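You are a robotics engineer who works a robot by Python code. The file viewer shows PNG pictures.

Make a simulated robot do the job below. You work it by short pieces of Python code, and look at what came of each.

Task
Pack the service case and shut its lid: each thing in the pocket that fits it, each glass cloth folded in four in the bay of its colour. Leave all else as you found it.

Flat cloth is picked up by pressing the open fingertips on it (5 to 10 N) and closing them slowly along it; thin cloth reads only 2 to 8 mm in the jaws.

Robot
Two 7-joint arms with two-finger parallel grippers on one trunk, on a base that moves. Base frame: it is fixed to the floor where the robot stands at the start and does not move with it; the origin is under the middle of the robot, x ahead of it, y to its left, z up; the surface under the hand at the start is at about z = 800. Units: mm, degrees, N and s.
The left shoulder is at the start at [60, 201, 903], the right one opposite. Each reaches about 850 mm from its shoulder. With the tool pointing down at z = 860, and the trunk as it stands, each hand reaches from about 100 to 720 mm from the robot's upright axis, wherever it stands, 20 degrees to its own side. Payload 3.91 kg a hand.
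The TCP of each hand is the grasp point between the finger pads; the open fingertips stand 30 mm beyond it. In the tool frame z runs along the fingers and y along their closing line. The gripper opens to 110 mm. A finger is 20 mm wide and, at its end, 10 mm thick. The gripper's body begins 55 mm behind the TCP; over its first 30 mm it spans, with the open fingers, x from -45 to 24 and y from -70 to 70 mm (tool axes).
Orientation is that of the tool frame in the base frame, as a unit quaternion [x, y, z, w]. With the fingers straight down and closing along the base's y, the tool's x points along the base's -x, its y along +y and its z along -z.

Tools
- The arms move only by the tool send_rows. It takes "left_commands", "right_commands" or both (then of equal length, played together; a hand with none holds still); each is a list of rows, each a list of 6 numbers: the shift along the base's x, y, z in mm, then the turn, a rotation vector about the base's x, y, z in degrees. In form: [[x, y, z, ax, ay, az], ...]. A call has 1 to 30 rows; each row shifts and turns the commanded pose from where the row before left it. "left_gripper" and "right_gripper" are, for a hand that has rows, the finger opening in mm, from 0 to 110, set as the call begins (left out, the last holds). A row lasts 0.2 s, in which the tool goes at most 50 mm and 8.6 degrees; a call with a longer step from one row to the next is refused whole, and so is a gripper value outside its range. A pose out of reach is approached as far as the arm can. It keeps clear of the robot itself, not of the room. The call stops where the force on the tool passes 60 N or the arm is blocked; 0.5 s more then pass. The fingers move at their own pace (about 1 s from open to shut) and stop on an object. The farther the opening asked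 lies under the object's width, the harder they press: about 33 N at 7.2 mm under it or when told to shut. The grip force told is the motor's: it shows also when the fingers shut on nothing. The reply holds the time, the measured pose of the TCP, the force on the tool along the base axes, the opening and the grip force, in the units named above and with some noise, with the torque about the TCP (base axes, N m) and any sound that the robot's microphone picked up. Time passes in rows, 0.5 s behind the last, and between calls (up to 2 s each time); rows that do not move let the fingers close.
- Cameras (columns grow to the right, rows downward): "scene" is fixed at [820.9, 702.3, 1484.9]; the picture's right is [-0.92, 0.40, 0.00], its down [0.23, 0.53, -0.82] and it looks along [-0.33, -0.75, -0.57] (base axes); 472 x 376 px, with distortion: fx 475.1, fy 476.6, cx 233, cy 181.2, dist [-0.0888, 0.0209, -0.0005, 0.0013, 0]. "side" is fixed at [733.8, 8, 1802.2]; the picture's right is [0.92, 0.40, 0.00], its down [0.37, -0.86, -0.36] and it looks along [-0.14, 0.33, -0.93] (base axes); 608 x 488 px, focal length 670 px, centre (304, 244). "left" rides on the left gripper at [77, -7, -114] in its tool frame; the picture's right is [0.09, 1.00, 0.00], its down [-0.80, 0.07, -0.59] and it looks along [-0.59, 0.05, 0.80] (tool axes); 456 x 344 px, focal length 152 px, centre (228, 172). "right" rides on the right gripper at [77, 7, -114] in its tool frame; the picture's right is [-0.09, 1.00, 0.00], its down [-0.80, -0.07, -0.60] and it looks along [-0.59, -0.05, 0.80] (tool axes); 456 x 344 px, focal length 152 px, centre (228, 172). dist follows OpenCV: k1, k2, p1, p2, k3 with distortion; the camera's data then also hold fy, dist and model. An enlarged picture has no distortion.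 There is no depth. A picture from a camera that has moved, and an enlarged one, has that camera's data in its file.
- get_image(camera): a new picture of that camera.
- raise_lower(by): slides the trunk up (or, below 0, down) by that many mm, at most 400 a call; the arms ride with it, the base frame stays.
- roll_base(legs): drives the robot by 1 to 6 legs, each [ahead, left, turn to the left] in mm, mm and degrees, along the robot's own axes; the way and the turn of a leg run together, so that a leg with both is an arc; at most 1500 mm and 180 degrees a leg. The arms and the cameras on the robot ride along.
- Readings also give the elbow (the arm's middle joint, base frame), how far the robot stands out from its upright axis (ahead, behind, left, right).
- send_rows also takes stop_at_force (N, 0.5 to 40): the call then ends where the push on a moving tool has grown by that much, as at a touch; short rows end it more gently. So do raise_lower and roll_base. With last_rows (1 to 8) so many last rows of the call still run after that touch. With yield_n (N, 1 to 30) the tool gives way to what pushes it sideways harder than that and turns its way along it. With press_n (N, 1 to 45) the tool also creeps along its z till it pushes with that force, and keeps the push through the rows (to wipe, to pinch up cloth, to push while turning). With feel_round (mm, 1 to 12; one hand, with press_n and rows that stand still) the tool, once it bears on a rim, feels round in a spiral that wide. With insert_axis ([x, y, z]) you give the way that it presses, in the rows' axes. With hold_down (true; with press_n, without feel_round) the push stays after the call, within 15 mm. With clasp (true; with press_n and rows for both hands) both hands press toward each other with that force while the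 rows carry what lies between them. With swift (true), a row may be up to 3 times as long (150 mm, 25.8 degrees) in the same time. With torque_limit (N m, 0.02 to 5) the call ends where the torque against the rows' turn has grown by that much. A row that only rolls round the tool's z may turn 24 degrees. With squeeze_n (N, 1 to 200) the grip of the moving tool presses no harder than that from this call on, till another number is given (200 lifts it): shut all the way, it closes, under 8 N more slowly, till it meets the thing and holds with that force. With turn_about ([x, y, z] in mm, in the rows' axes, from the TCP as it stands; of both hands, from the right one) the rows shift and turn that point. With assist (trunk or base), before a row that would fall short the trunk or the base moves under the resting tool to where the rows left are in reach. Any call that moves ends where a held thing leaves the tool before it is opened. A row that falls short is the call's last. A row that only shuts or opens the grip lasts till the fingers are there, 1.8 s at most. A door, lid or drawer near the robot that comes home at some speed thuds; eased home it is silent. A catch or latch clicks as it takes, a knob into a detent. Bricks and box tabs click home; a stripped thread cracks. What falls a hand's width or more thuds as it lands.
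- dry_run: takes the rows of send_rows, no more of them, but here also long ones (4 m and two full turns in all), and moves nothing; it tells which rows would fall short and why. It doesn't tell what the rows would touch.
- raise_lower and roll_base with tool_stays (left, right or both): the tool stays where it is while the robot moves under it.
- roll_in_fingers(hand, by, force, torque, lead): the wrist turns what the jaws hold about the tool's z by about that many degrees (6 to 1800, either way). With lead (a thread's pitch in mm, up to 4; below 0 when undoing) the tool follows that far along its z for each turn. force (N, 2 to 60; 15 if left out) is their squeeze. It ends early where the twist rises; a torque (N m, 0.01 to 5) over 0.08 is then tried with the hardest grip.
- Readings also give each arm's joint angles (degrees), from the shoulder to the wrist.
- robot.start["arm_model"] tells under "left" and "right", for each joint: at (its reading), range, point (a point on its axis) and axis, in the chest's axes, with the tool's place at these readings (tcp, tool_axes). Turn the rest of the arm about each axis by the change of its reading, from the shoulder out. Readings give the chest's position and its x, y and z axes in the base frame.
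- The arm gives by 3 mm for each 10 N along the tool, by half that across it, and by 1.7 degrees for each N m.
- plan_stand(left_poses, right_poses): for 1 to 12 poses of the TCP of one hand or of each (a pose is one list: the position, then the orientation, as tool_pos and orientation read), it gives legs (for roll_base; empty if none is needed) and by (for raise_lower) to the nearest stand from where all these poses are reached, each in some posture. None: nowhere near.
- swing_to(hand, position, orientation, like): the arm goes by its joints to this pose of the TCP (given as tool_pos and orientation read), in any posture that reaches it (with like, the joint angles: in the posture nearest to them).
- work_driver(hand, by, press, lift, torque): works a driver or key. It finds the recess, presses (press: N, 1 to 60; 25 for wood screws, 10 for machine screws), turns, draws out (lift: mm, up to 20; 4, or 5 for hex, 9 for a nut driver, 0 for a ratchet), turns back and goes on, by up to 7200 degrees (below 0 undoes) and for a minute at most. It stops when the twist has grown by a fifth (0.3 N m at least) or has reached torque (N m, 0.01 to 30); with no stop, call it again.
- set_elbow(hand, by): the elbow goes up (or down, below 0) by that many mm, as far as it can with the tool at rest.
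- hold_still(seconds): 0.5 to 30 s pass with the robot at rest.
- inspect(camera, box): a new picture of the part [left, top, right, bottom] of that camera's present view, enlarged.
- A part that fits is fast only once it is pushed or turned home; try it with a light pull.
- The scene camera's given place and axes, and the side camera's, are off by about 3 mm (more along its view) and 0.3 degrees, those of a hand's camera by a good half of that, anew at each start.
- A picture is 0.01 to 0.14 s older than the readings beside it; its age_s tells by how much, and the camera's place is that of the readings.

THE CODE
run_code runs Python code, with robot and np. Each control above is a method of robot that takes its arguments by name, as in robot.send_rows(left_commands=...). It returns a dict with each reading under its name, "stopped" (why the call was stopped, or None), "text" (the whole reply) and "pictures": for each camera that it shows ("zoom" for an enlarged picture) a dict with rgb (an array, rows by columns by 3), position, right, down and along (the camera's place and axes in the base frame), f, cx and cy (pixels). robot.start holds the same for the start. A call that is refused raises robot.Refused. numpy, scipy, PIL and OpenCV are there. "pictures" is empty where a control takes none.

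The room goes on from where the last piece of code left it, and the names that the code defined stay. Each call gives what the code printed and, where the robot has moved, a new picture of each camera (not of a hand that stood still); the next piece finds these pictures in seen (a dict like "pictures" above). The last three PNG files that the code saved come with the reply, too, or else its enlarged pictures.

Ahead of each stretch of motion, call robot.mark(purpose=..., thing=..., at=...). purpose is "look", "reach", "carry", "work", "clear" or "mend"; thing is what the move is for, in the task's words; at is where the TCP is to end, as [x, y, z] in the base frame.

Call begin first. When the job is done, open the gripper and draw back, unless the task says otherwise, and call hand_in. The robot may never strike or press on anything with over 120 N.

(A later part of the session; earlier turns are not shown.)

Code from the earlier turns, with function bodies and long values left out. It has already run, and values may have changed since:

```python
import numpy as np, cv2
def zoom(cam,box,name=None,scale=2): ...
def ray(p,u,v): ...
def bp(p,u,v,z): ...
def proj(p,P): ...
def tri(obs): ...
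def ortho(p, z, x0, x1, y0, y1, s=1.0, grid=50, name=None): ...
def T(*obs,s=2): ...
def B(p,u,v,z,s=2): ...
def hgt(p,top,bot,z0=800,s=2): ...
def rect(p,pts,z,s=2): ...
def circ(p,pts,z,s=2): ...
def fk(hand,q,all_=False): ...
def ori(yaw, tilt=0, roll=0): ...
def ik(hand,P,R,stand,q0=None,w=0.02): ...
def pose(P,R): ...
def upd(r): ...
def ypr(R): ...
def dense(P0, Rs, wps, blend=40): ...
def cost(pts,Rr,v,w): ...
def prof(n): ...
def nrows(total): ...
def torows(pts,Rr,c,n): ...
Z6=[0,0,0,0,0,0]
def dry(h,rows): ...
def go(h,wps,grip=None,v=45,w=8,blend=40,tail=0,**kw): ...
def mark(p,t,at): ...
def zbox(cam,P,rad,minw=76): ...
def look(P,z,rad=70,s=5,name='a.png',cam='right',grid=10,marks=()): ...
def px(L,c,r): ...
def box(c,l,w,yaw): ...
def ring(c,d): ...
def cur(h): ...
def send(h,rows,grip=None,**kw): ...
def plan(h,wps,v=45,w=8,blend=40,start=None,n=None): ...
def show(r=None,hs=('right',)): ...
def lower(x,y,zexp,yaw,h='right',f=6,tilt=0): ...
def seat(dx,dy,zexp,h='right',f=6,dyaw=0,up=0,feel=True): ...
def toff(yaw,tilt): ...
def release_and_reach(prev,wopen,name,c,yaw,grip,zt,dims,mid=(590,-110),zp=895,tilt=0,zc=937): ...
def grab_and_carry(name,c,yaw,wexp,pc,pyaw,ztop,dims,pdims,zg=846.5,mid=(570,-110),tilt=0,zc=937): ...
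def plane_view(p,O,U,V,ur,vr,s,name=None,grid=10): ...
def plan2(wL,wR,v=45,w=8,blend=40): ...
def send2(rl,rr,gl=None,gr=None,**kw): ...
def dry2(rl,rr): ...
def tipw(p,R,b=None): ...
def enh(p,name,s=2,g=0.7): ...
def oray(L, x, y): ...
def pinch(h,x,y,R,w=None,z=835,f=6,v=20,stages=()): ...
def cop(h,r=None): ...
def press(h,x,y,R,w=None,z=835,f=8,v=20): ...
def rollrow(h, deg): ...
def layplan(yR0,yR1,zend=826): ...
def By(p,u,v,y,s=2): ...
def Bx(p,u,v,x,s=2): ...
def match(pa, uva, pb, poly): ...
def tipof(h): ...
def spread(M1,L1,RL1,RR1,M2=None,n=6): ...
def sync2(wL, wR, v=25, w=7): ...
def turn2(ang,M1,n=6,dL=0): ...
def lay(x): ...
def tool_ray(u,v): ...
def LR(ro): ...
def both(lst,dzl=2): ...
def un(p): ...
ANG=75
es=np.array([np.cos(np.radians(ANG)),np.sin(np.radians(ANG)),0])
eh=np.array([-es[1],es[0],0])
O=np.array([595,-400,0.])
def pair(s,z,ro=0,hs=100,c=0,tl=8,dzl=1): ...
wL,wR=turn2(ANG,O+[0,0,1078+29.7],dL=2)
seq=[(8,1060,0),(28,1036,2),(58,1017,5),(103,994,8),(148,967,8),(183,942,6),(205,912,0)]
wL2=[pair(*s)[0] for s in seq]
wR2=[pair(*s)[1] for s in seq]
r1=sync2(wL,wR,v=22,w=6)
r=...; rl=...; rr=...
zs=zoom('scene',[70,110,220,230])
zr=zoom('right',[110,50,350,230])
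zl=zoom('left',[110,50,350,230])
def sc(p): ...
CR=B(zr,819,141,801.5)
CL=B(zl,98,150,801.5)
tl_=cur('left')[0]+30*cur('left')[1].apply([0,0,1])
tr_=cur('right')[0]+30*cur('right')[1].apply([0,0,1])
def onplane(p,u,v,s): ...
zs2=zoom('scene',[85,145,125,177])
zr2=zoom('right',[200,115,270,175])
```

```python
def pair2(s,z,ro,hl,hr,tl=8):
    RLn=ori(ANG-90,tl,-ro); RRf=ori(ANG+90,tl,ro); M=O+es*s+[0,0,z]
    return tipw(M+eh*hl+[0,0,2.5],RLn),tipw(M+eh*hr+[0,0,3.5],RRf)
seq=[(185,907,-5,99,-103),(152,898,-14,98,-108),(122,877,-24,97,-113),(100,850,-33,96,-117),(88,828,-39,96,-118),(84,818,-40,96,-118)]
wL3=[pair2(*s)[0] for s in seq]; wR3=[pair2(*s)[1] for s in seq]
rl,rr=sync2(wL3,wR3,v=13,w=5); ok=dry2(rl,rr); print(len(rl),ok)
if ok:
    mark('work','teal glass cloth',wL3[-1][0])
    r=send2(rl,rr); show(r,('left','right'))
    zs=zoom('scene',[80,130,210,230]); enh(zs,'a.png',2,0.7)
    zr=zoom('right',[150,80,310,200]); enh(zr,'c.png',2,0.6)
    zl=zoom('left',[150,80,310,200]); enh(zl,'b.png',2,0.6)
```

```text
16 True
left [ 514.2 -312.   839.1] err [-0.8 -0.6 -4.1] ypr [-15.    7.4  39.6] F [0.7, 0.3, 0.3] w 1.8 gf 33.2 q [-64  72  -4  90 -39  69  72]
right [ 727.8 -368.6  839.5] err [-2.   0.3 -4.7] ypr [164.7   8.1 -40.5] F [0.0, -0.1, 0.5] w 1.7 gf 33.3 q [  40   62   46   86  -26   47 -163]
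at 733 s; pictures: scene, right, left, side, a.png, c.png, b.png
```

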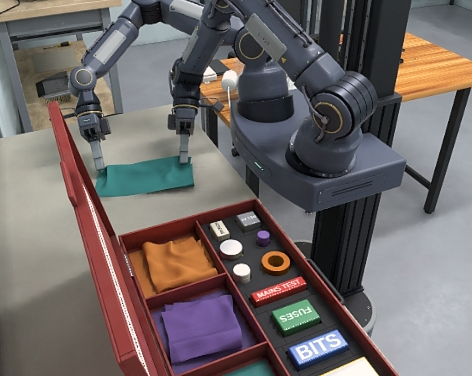

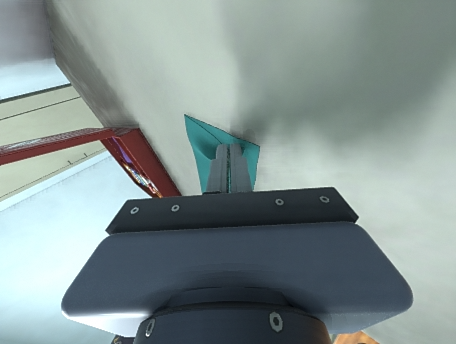

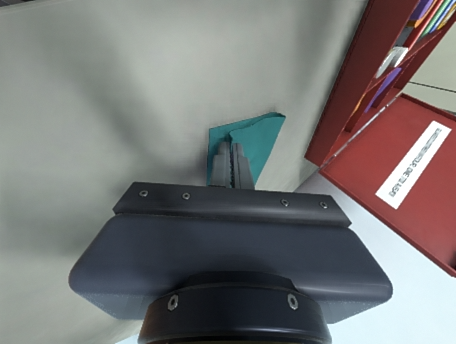

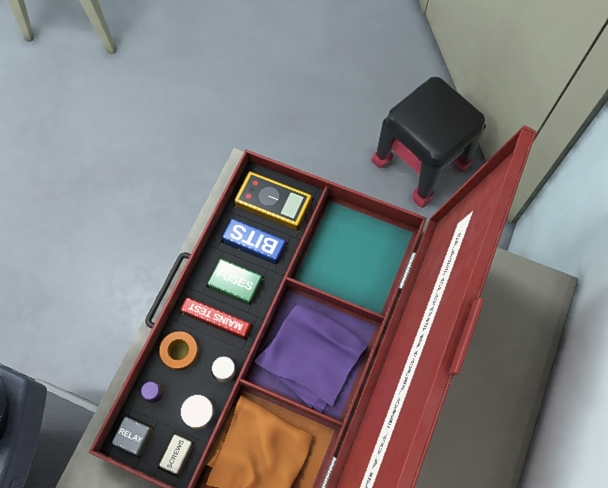

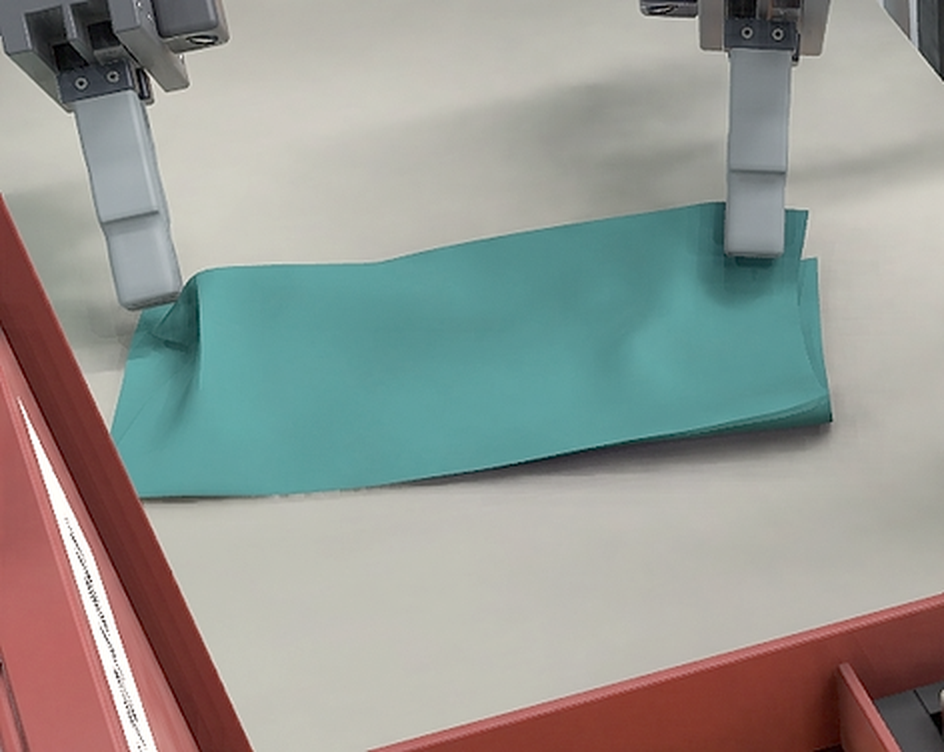

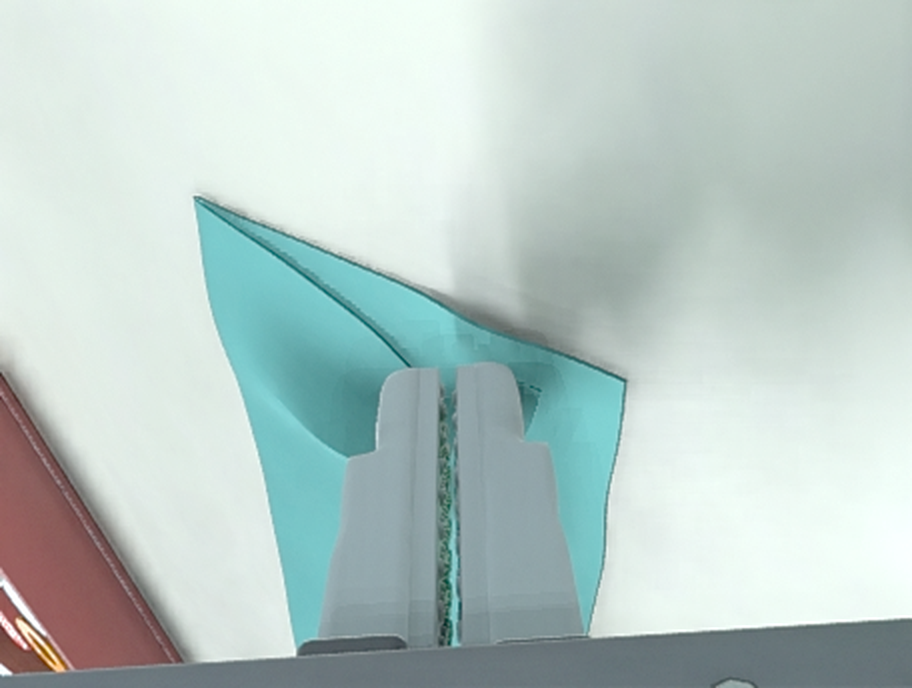

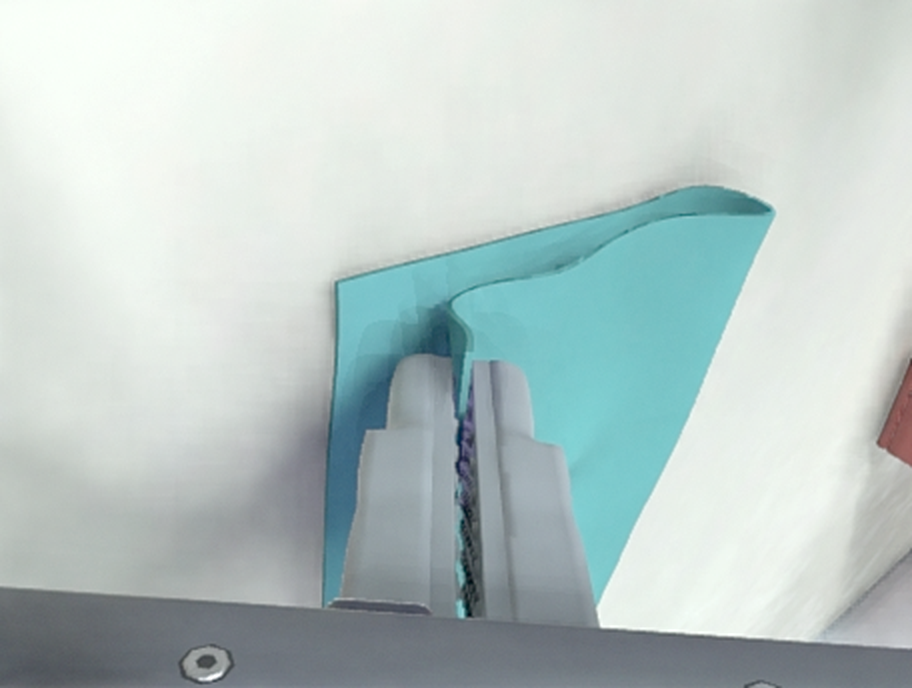

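```python
print('lower far',sc(B(zr,627,380,801.5)),'crease far',sc(B(zr,195,197,803)))
print('lower near',sc(B(zl,337,282,801.5)),sc(B(zs,817,258,801.5)),'crease near',sc(T((zl,773,211),(zs,828,400))[0]))
X,e=T((zl,460,418),(zs,808,211)); print('held near',sc(X),e)
tl_=cur('left')[0]+30*cur('left')[1].apply([0,0,1]); tr_=cur('right')[0]+30*cur('right')[1].apply([0,0,1]); print('tips',sc(tl_),sc(tr_))
print('far flap',[sc(B(zr,541,389,z)) for z in (802,806,810)])
print('top edge',[sc(B(zs,u_,v_,z)) for u_,v_,z in ((390,261,802),(300,265,802),(550,228,802))])
zs2=zoom('scene',[88,155,124,184]); enh(zs2,'a.png',2,0.6)
zr2=zoom('right',[215,125,275,170]); enh(zr2,'c.png',2,0.6)
```

```text
lower far [  54.3 -123.2  801.5] crease far [ 169.1 -131.9  803. ]
lower near [ 68.5 118.7 801.5] [ 63.  121.2 801.5] crease near [175.8 115.6 817.1]
held near [ 71.8 114.3 831.4] [array([  0.5, -16.9]), array([-6.2, -3.8])]
tips [ 83.   96.9 816.2] [  84.  -116.   816.9]
far flap [array([  72.3, -114.7,  802. ]), array([  69.4, -118.3,  806. ]), array([  66.5, -121.8,  810. ])]
top edge [array([ 41.9, -34.5, 802. ]), array([ 39.5, -67.2, 802. ]), array([ 27.9,  24.2, 802. ])]
at 733 s; pictures: a.png, c.png
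```

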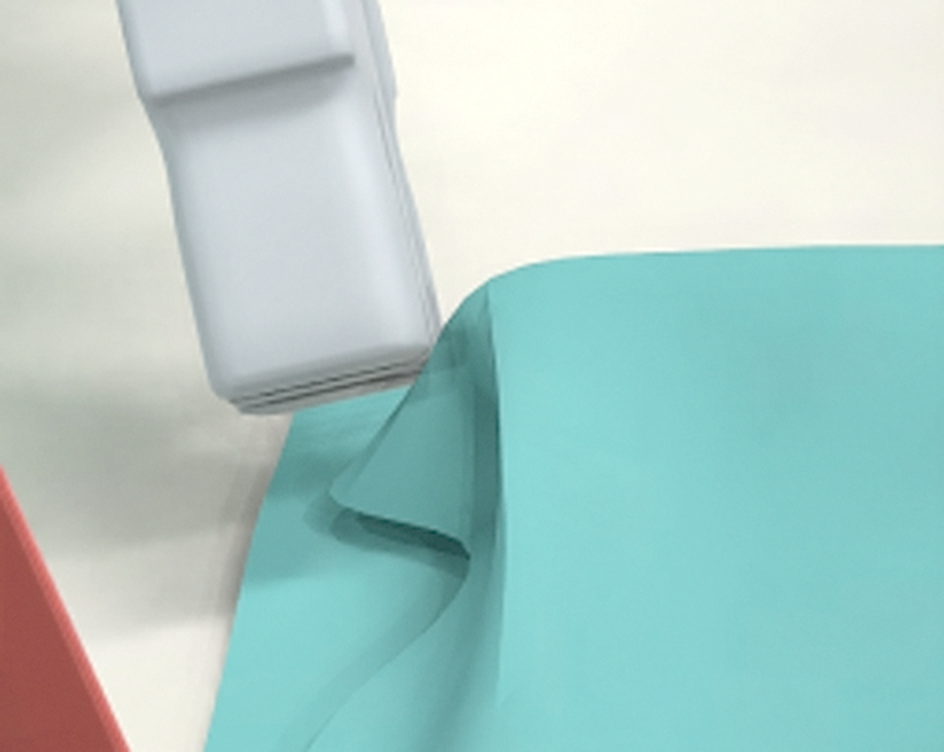

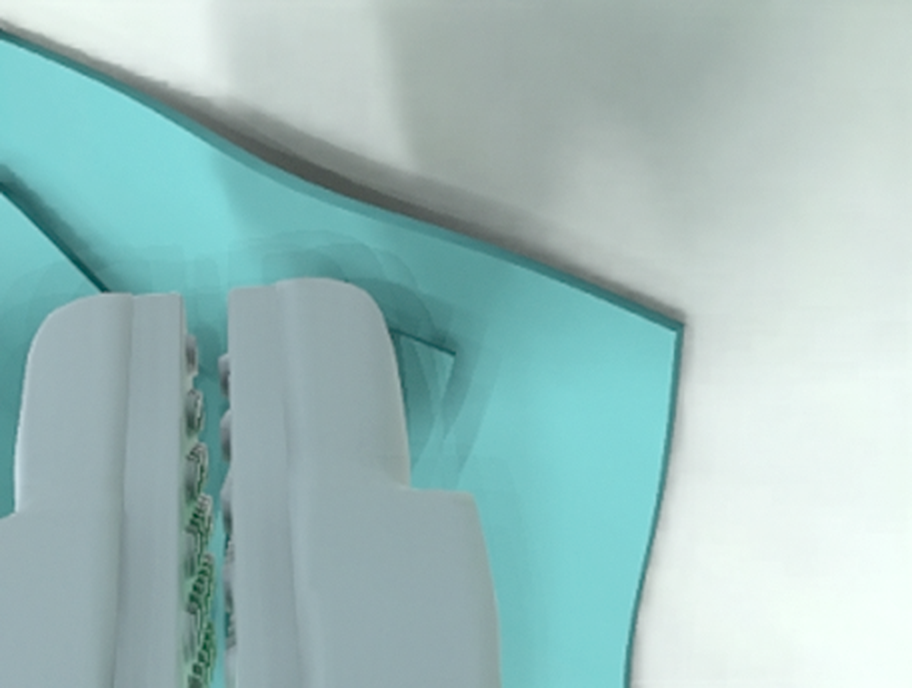

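```python
seq=[(72,821,-40,96,-118),(56,832,-40,96,-118),(50,860,-34,96,-118)]
wL4=[pair2(*s)[0] for s in seq]; wR4=[pair2(*s)[1] for s in seq]
rl,rr=sync2(wL4,wR4,v=10,w=5)
mark('clear','teal glass cloth',wL4[-1][0])
r=send2([Z6]*3+rl,[Z6]*3+rr,19,19); show(r,('left','right'))
zs=zoom('scene',[80,130,210,230]); enh(zs,'a.png',2,0.7)
zr=zoom('right',[150,70,310,190]); enh(zr,'c.png',2,0.6)
zl=zoom('left',[150,70,310,190]); enh(zl,'b.png',2,0.6)
```

```text
left [ 506.  -341.8  883.7] err [-0.8  0.1 -3.4] ypr [-15.2   7.4  34.2] F [0.5, 0.0, -0.2] w 18.5 gf 0.0 q [-65  67  -2  88 -36  72  69]
right [ 720.  -399.5  884.3] err [-1.6 -0.1 -3.8] ypr [165.1   8.1 -34.6] F [1.1, 0.9, -0.9] w 18.7 gf 0.1 q [  41   56   49   87  -29   55 -157]
at 736 s; pictures: scene, right, left, side, a.png, c.png, b.png
```

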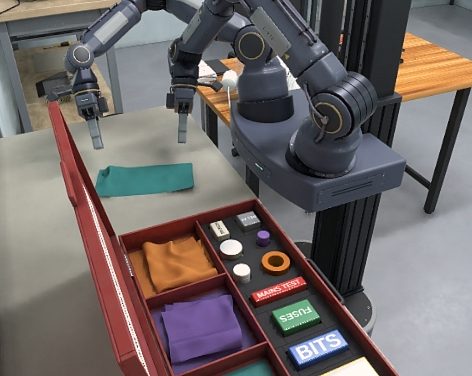

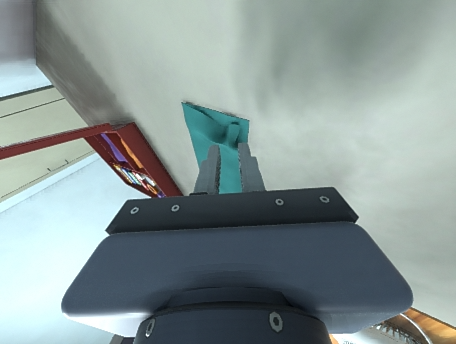

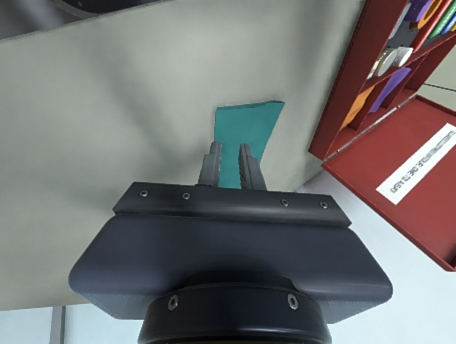

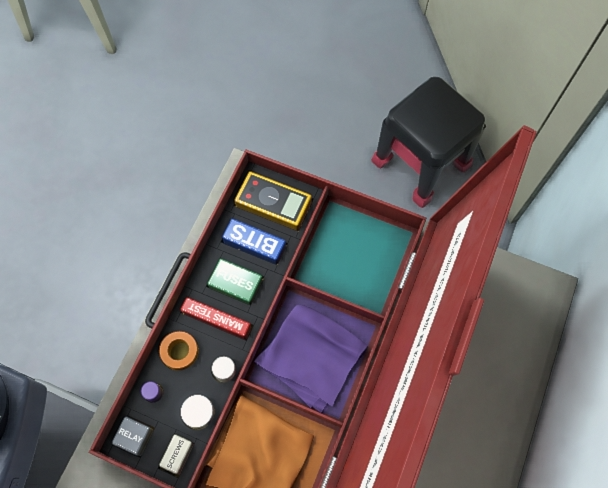

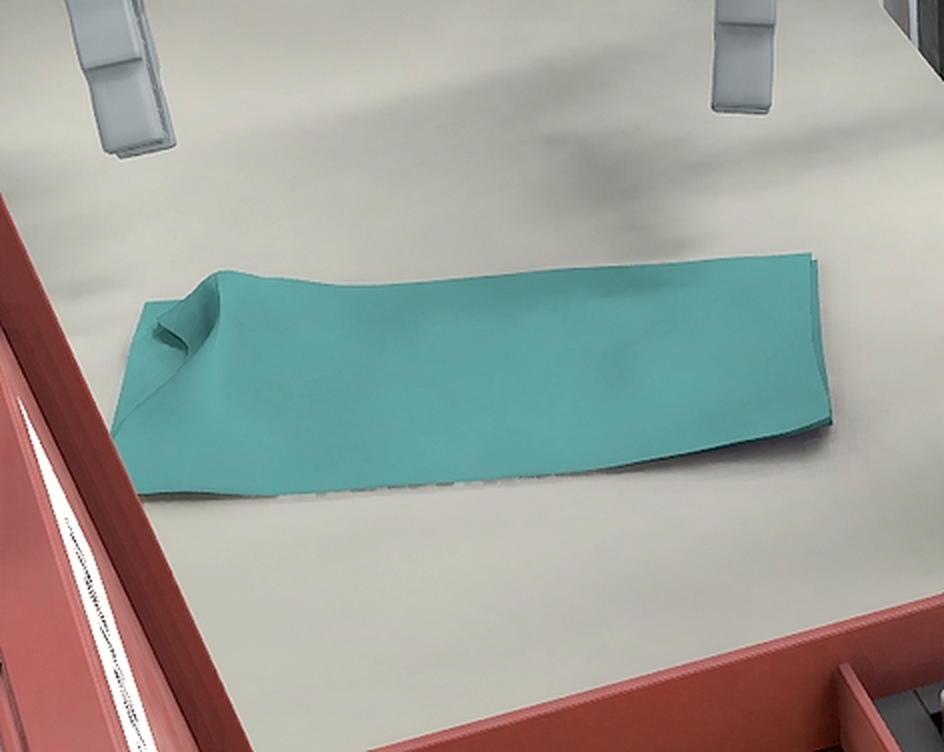

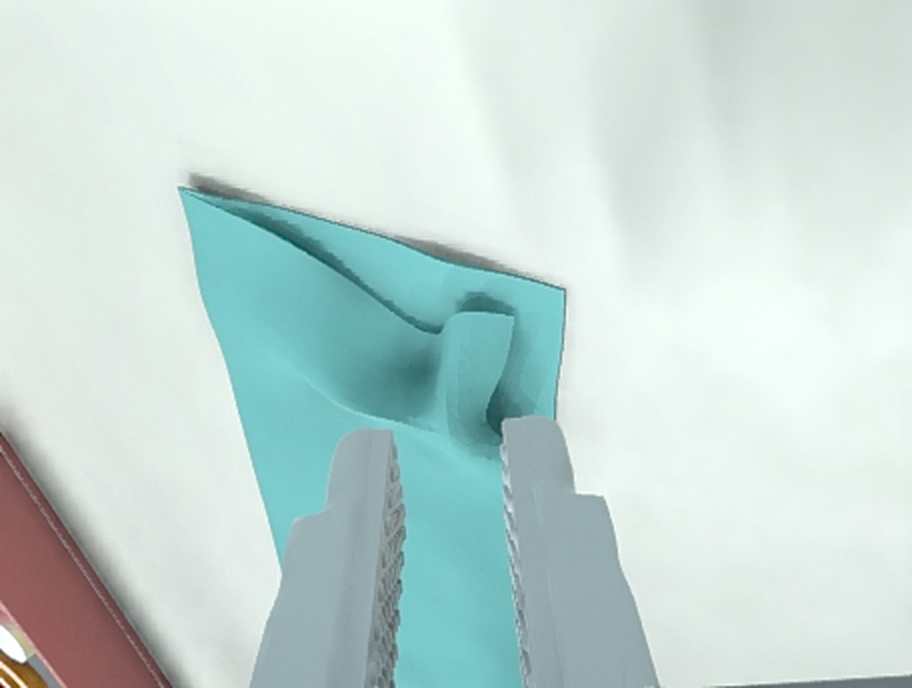

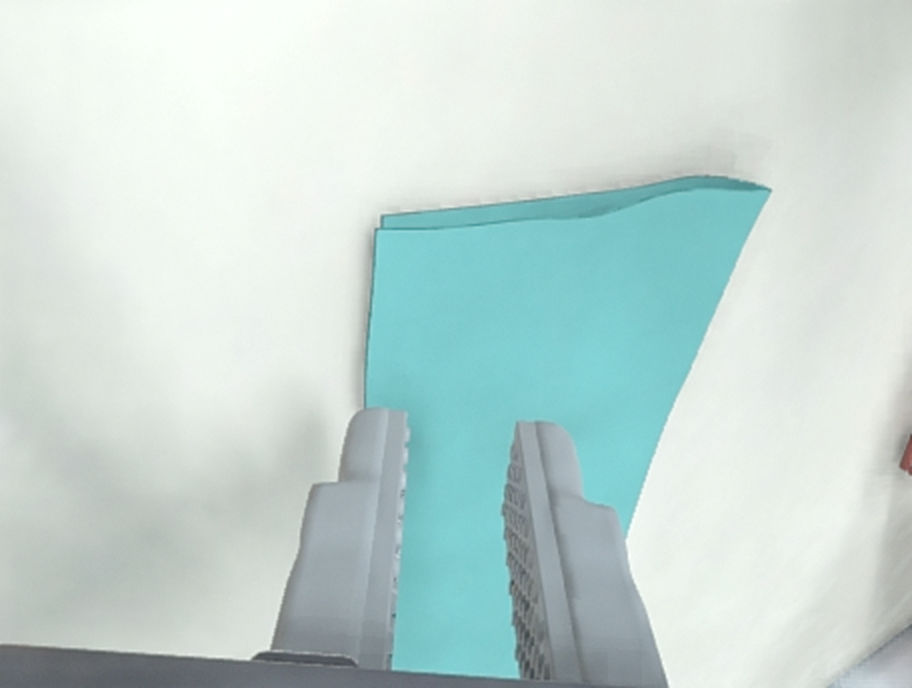

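```python
pts={'lowfar':B(zr,566,290,801.5),'lowfar_s':B(zs,146,302,801.5),'creasefar':B(zr,179,187,806),'lownear':B(zl,382,215,801.5),'topnear':B(zl,376,229,802.5),'lownear_s':B(zs,817,259,801.5),
 'creasenear':T((zl,772,190),(zs,828,405))[0],'edge mid':B(zs,480,277,803),'crease mid':B(zs,480,479,802),'topfar':T((zr,513,317),(zs,158,323))[0]}
for k,v in pts.items(): print(k,sc(v))
```

```text
lowfar [  55.3 -122.5  801.5]
lowfar_s [  55.2 -121.4  801.5]
creasefar [ 171.9 -130.8  806. ]
lownear [ 69.2 118.7 801.5]
topnear [ 67.2 116.3 802.5]
lownear_s [ 63.6 121.2 801.5]
creasenear [180.3 115.8 817.9]
edge mid [ 59.3  -1.6 803. ]
crease mid [183.1  -2.1 802. ]
topfar [  69.3 -114.8  802. ]
at 736 s; pictures: none, as the robot has not moved
```

```python
C2=O+es*121+eh*(-4); A2=72.5; e2=np.array([np.cos(np.radians(A2)),np.sin(np.radians(A2)),0]); print(C2)
def ring(phi,half,z,tl,ro=0,Cc=None,dzl=1):
    Cc=C2 if Cc is None else Cc; dv=np.array([np.cos(np.radians(phi)),np.sin(np.radians(phi)),0])
    return tipw(Cc+dv*half+[0,0,z+dzl],ori(phi-180,tl,ro)),tipw(Cc-dv*half+[0,0,z],ori(phi,tl,-ro))
Cm=O+es*50+eh*(-11)
seq=[ring(140,98,885,16,20,Cm*0.6+C2*0.4),ring(112,82,885,22,6,Cm*0.25+C2*0.75),ring(88,60,868,22),ring(A2,38,840,22),ring(A2,33,813,22)]
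wL=[s[0] for s in seq]; wR=[s[1] for s in seq]
rl,rr=sync2(wL,wR,v=20,w=7); ok=dry2(rl,rr); print(len(rl),ok)
if ok:
    mark('reach','teal glass cloth',wL[-1][0])
    r=send2(rl,rr,60,60); show(r,('left','right'))
    r=send2([Z6]*4,[Z6]*4,press_n=8); show(r,('left','right')); print(cop('left'),cop('right'))
    zs=zoom('scene',[80,130,210,230]); enh(zs,'a.png',2,0.7)
    zr=zoom('right',[110,80,350,230]); enh(zr,'c.png',2,0.6)
    zl=zoom('left',[110,80,350,230]); enh(zl,'b.png',2,0.6)
```

```text
[ 630.18080776 -284.1582512     0.        ]
19 True
left [ 643.3 -242.3  837.8] err [-0.2 -0.3 -4. ] ypr [-107.7   21.6   -0.2] F [-0.4, -0.4, -0.2] w 59.4 gf 0.0 q [  7  62  36  95 -44  45 -56]
right [ 615.4 -325.9  836.2] err [-1.5  0.5 -4.6] ypr [72.3 22.2 -0.2] F [0.3, 0.2, -0.2] w 59.7 gf 0.0 q [  6  41  10 118 -22  16 -52]
left [ 641.8 -244.7  832.2] err [0. 0. 0.] ypr [-107.7   21.5   -0. ] F [0.5, 2.7, 9.5] w 59.5 gf 0.1 q [  7  63  36  95 -45  44 -56]
right [ 615.8 -326.4  834.2] err [0. 0. 0.] ypr [72.4 22.2 -0.2] F [-0.7, -0.3, 6.7] w 59.7 gf 0.0 q [  6  42  10 117 -22  16 -52]
(np.float64(-2.4), np.float64(5.2), np.float64(9.8)) (np.float64(13.9), np.float64(16.4), np.float64(6.4))
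at 742 s; pictures: scene, right, left, side, a.png, c.png, b.png
```

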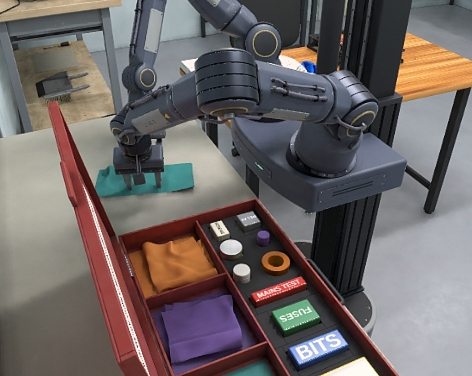

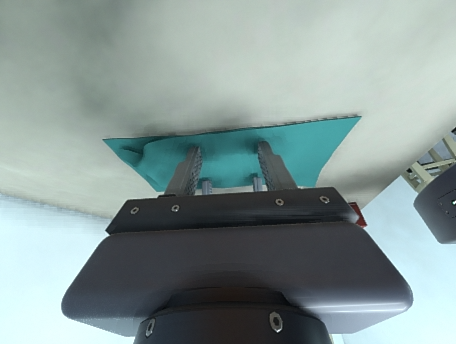

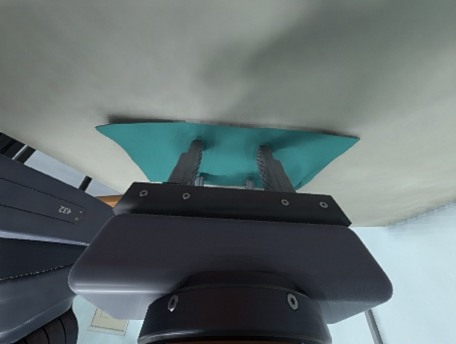

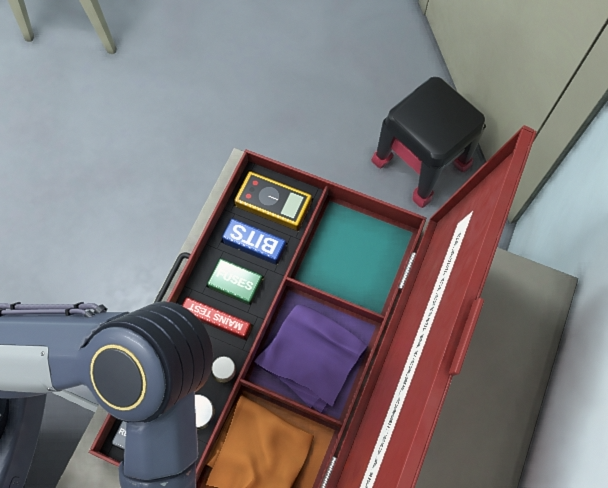

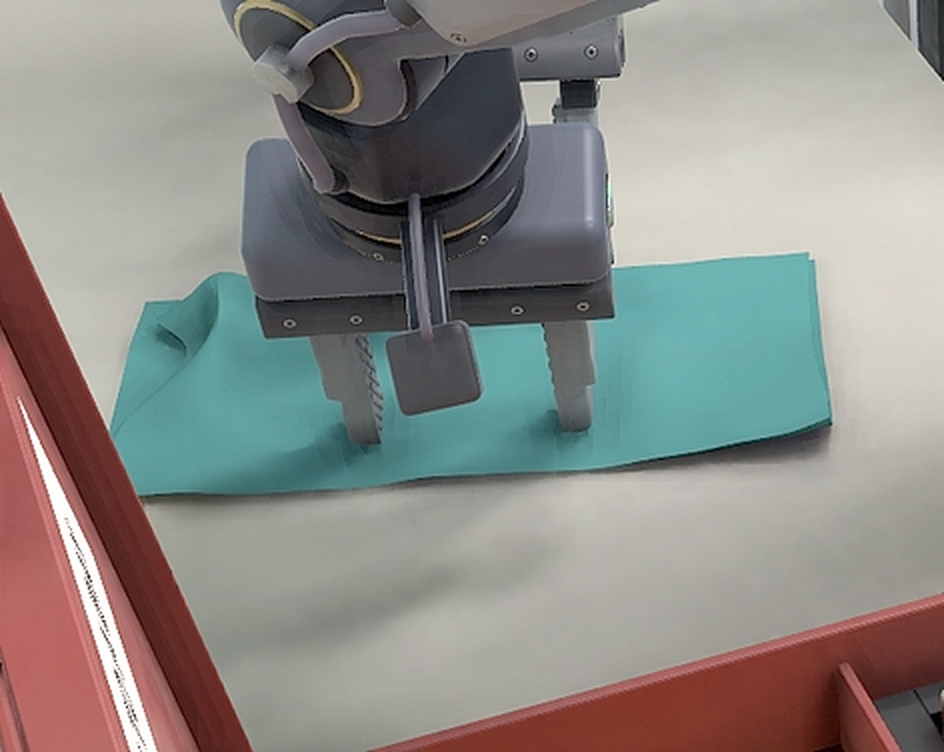

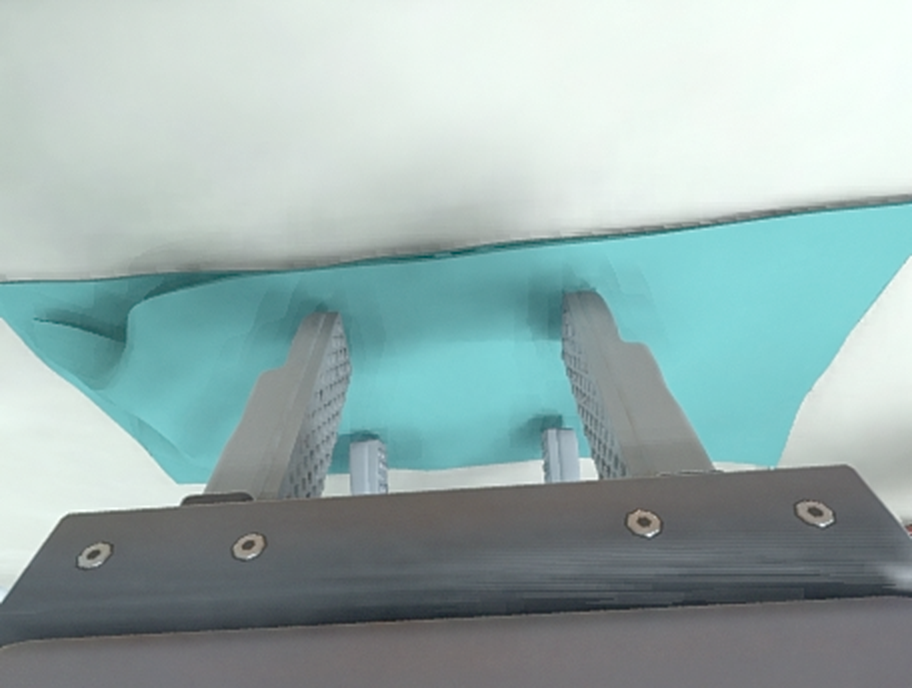

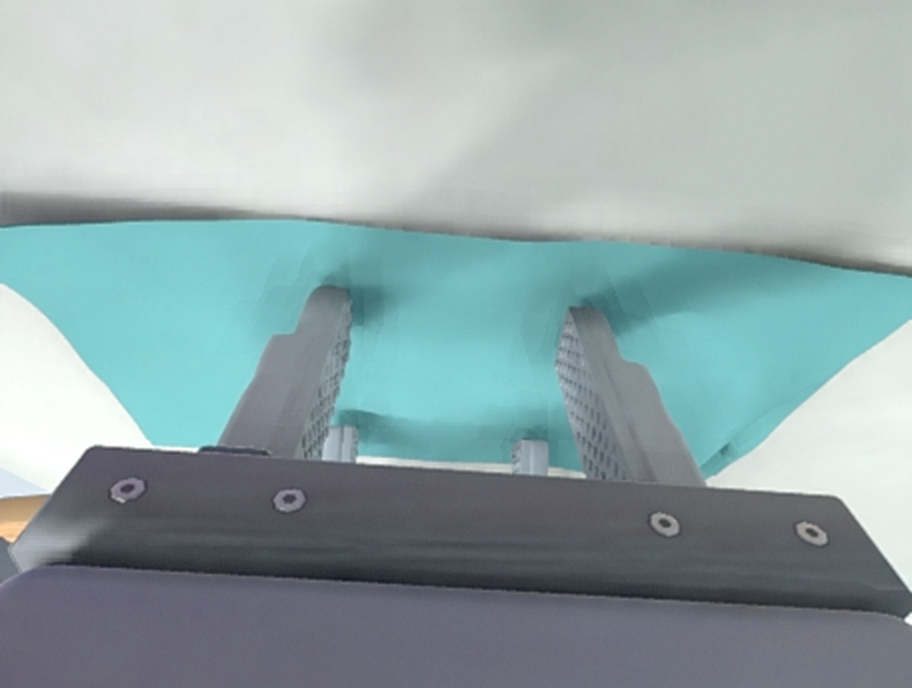

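```python
mark('work','teal glass cloth',cur('left')[0])
r=send2([Z6]*3,[rollrow('right',0.6)]+[Z6]*2,press_n=8); print(cop('left'),cop('right'))
r=send2([Z6]*4,[Z6]*4,35,35,press_n=8); show(r,('left','right'))
zr=zoom('right',[170,100,290,200]); enh(zr,'c.png',2,0.6)
zl=zoom('left',[170,100,290,200]); enh(zl,'b.png',2,0.6)
```

```text
(np.float64(8.0), np.float64(12.8), np.float64(6.1)) (np.float64(-1.8), np.float64(10.9), np.float64(8.0))
left [ 642.4 -247.4  833.1] err [0. 0. 0.] ypr [-107.7   21.5    0.2] F [1.4, 0.4, 5.6] w 34.8 gf 0.1 q [  7  62  36  95 -45  44 -56]
right [ 616.2 -324.3  833.6] err [0. 0. 0.] ypr [72.5 21.9 -0.2] F [-0.5, -0.9, 10.3] w 34.3 gf 0.6 q [  6  42  10 117 -22  16 -52]
at 745 s; pictures: scene, right, left, side, c.png, b.png
```

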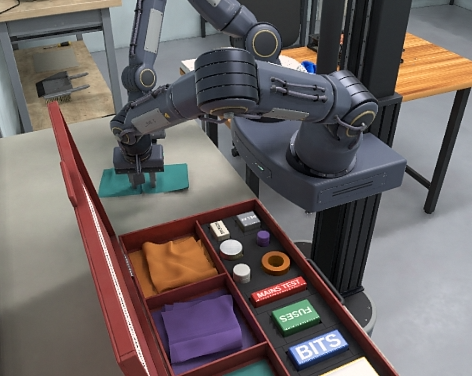

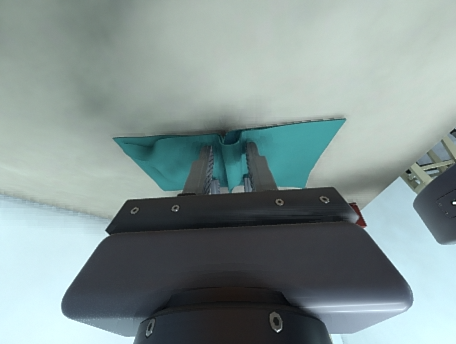

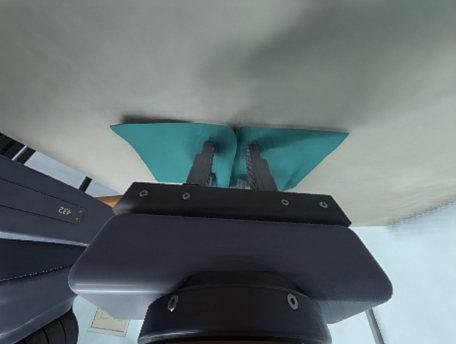

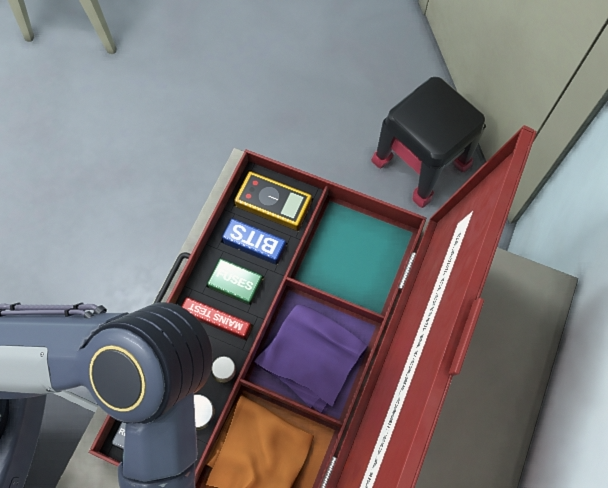

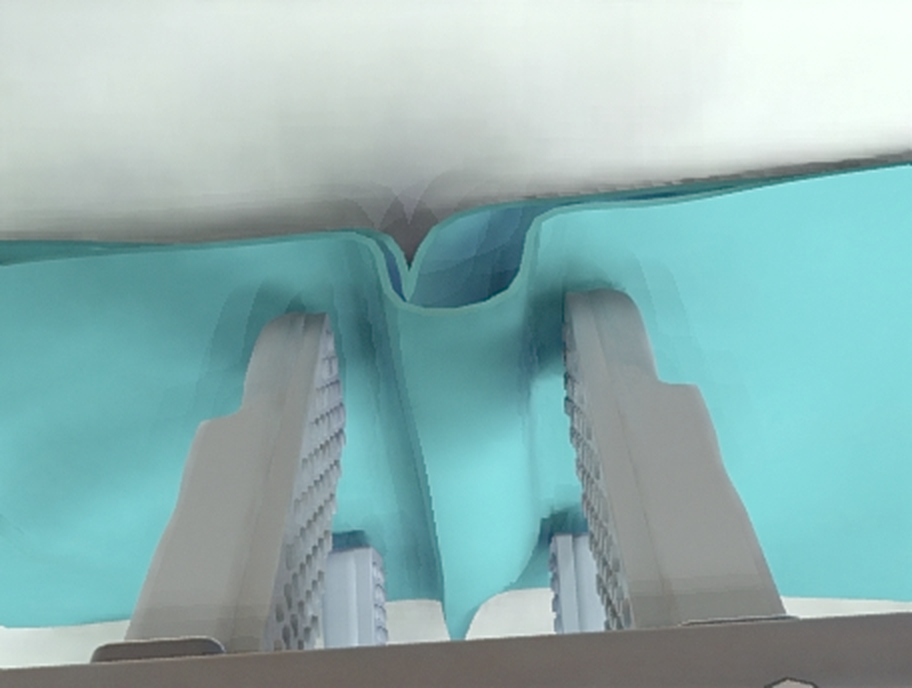

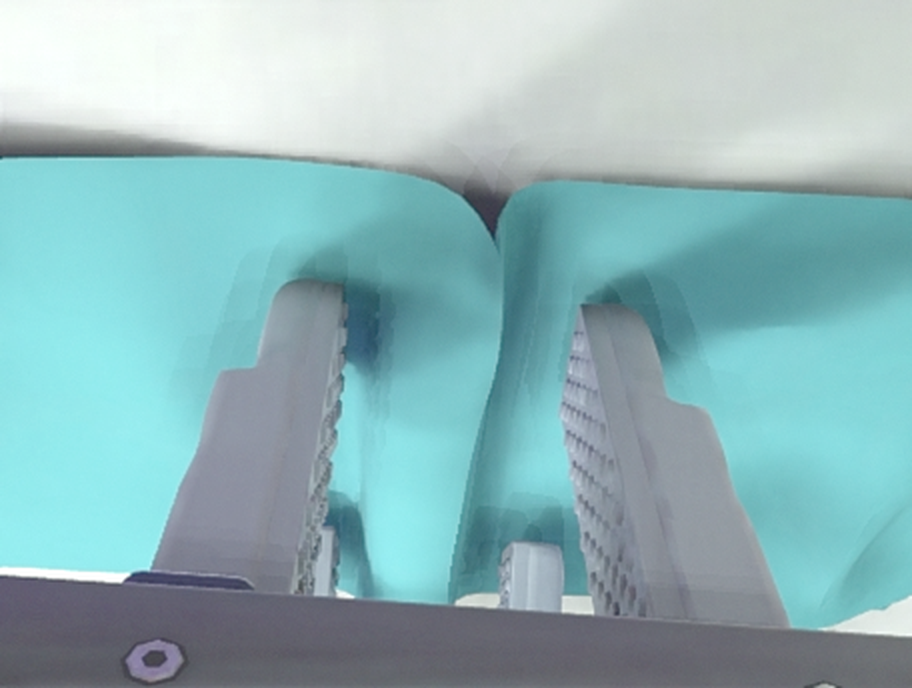

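```python
r=send2([Z6]*3,[Z6]*3,18,18,press_n=7)
r=send2([Z6]*7,[Z6]*7,0,0,press_n=7); show(r,('left','right'))
zr=zoom('right',[170,100,290,200]); enh(zr,'c.png',2,0.6)
zl=zoom('left',[170,100,290,200]); enh(zl,'b.png',2,0.6)
print(tipof('left'),tipof('right'),np.linalg.norm(tipof('left')-tipof('right')))
```

```text
left [ 641.8 -246.2  833.1] err [0. 0. 0.] ypr [-108.    21.6   -0. ] F [0.3, 1.0, 9.0] w 10.5 gf 31.9 q [  7  63  36  95 -45  44 -56]
right [ 616.7 -324.6  834.7] err [0. 0. 0.] ypr [72.4 22.  -0.1] F [1.3, 0.7, 6.6] w 11.0 gf 33.0 q [  6  42  10 117 -22  16 -52]
[ 638.34559557 -256.7329579   805.20051886] [ 620.19181759 -313.92807103  806.89716714] 60.03098563605839
at 749 s; pictures: scene, right, left, side, c.png, b.png
```

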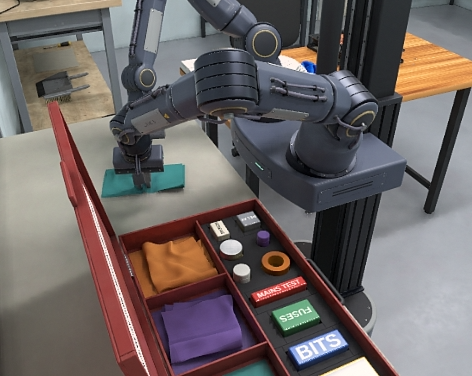

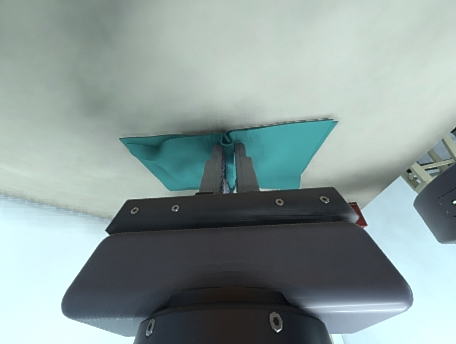

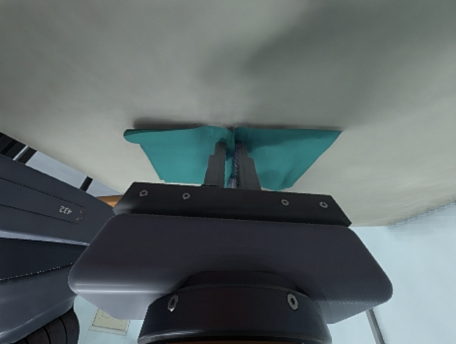

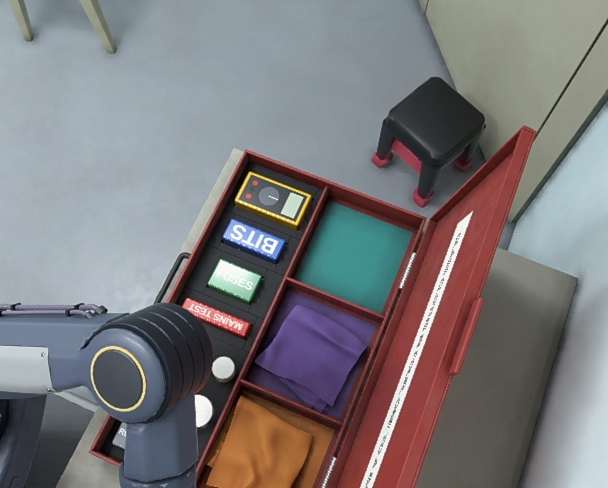

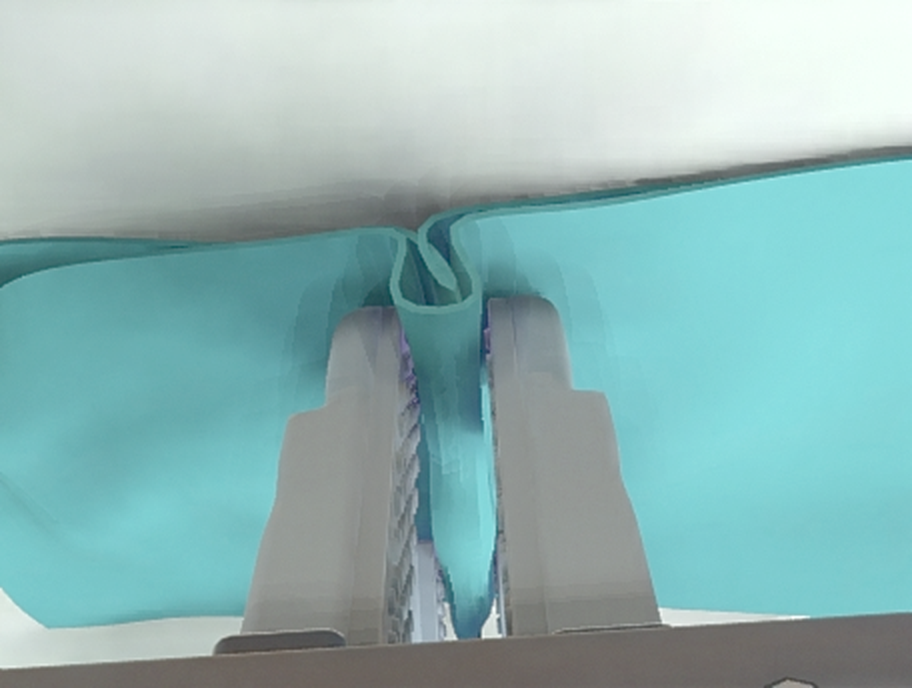

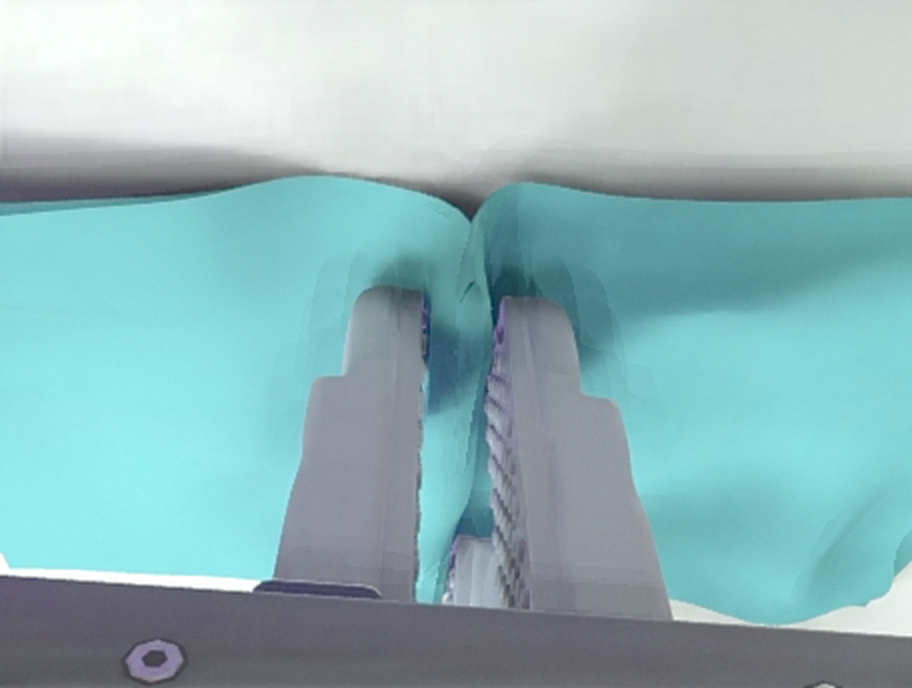

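```python
r=send2([[0,0,1,0,0,0]]*5+[Z6]*3,[[0,0,1,0,0,0]]*5+[Z6]*3); show(r,('left','right'))
zr=zoom('right',[170,100,290,200]); enh(zr,'c.png',2,0.6)
zl=zoom('left',[170,100,290,200]); enh(zl,'b.png',2,0.6)
```

```text
left [ 642.3 -246.2  835.9] err [ 0.5  0.1 -2.2] ypr [-107.9   21.5   -0.2] F [-1.7, -2.3, 0.6] w 8.4 gf 23.2 q [  7  62  36  95 -44  45 -56]
right [ 616.5 -323.8  835.2] err [-0.2  0.8 -4.5] ypr [72.4 22.   0.1] F [0.0, 2.4, 0.5] w 10.9 gf 32.4 q [  6  42  10 117 -22  16 -52]
at 752 s; pictures: scene, side, c.png, b.png
```

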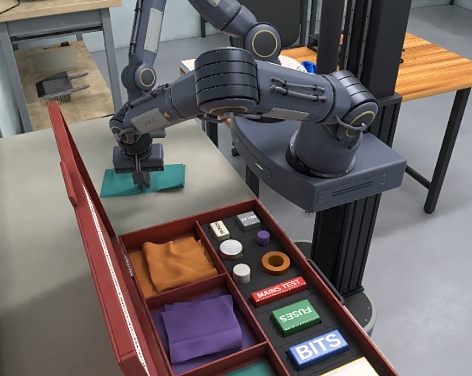

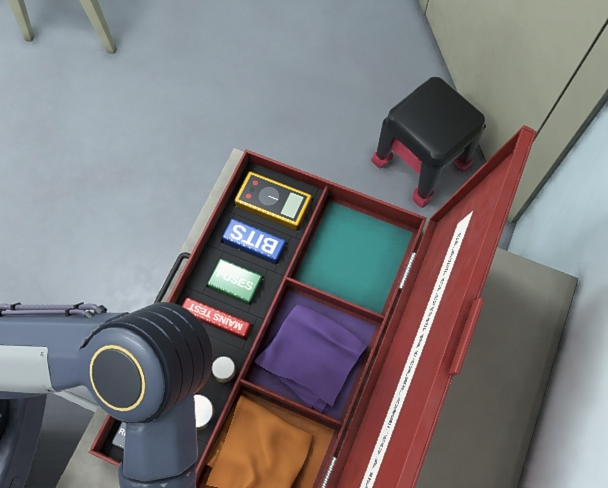

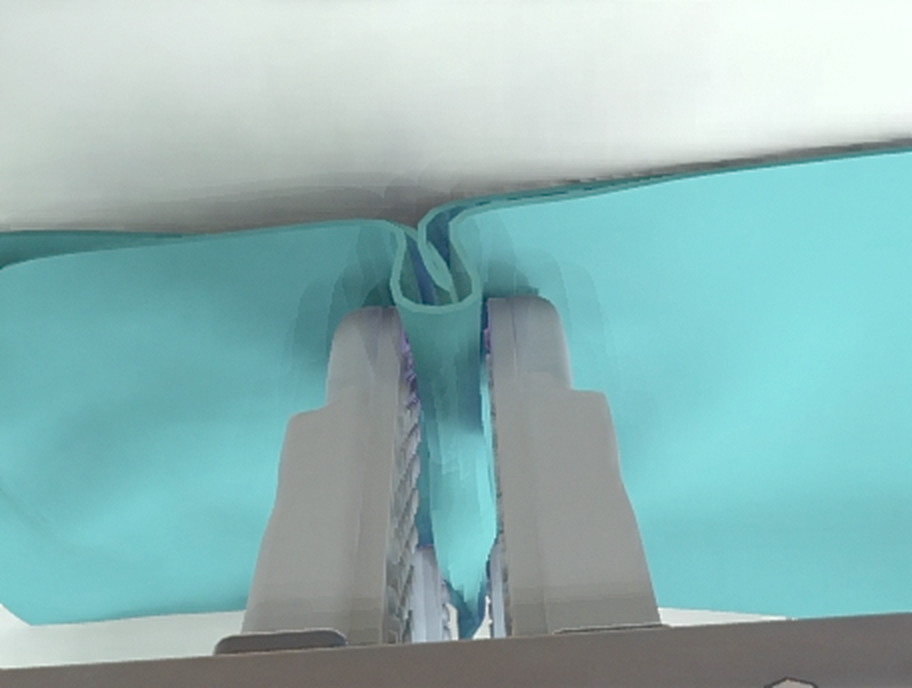

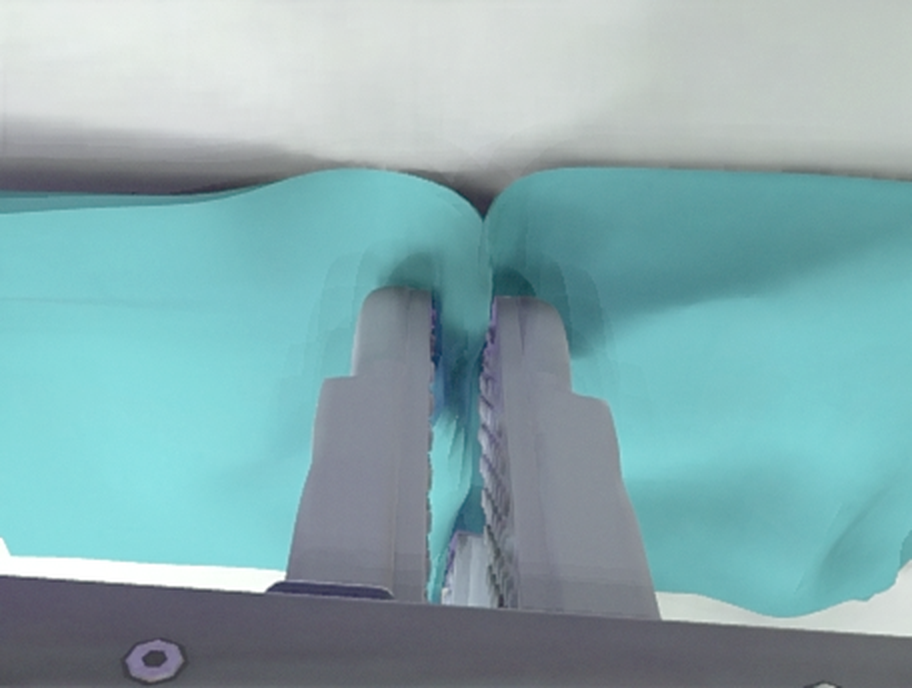

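```python
mark('mend','teal glass cloth',cur('right')[0]-e2*7)
row=[*(-1.2*e2[:2]),0.2,0,0,0]; row=[float(v) for v in row]
r=send('right',[Z6]+[row]*6+[Z6],0,squeeze_n=2); show(r,('left','right'))
zr=zoom('right',[170,100,290,200]); enh(zr,'c.png',2,0.6)
```

```text
left [ 640.4 -247.3  835.8] err [-1.4 -1.1 -2.3] ypr [-108.    21.8   -0.2] F [-1.6, -5.8, 0.6] w 8.4 gf 23.4 q [  7  62  36  95 -44  44 -56]
right [ 612.8 -330.8  837.1] err [-1.8  0.7 -3.8] ypr [72.6 22.3  0.1] F [2.5, 6.9, -0.1] w 13.8 gf 3.8 q [  8  41  11 118 -22  16 -53]
at 754 s; pictures: scene, right, side, c.png
```

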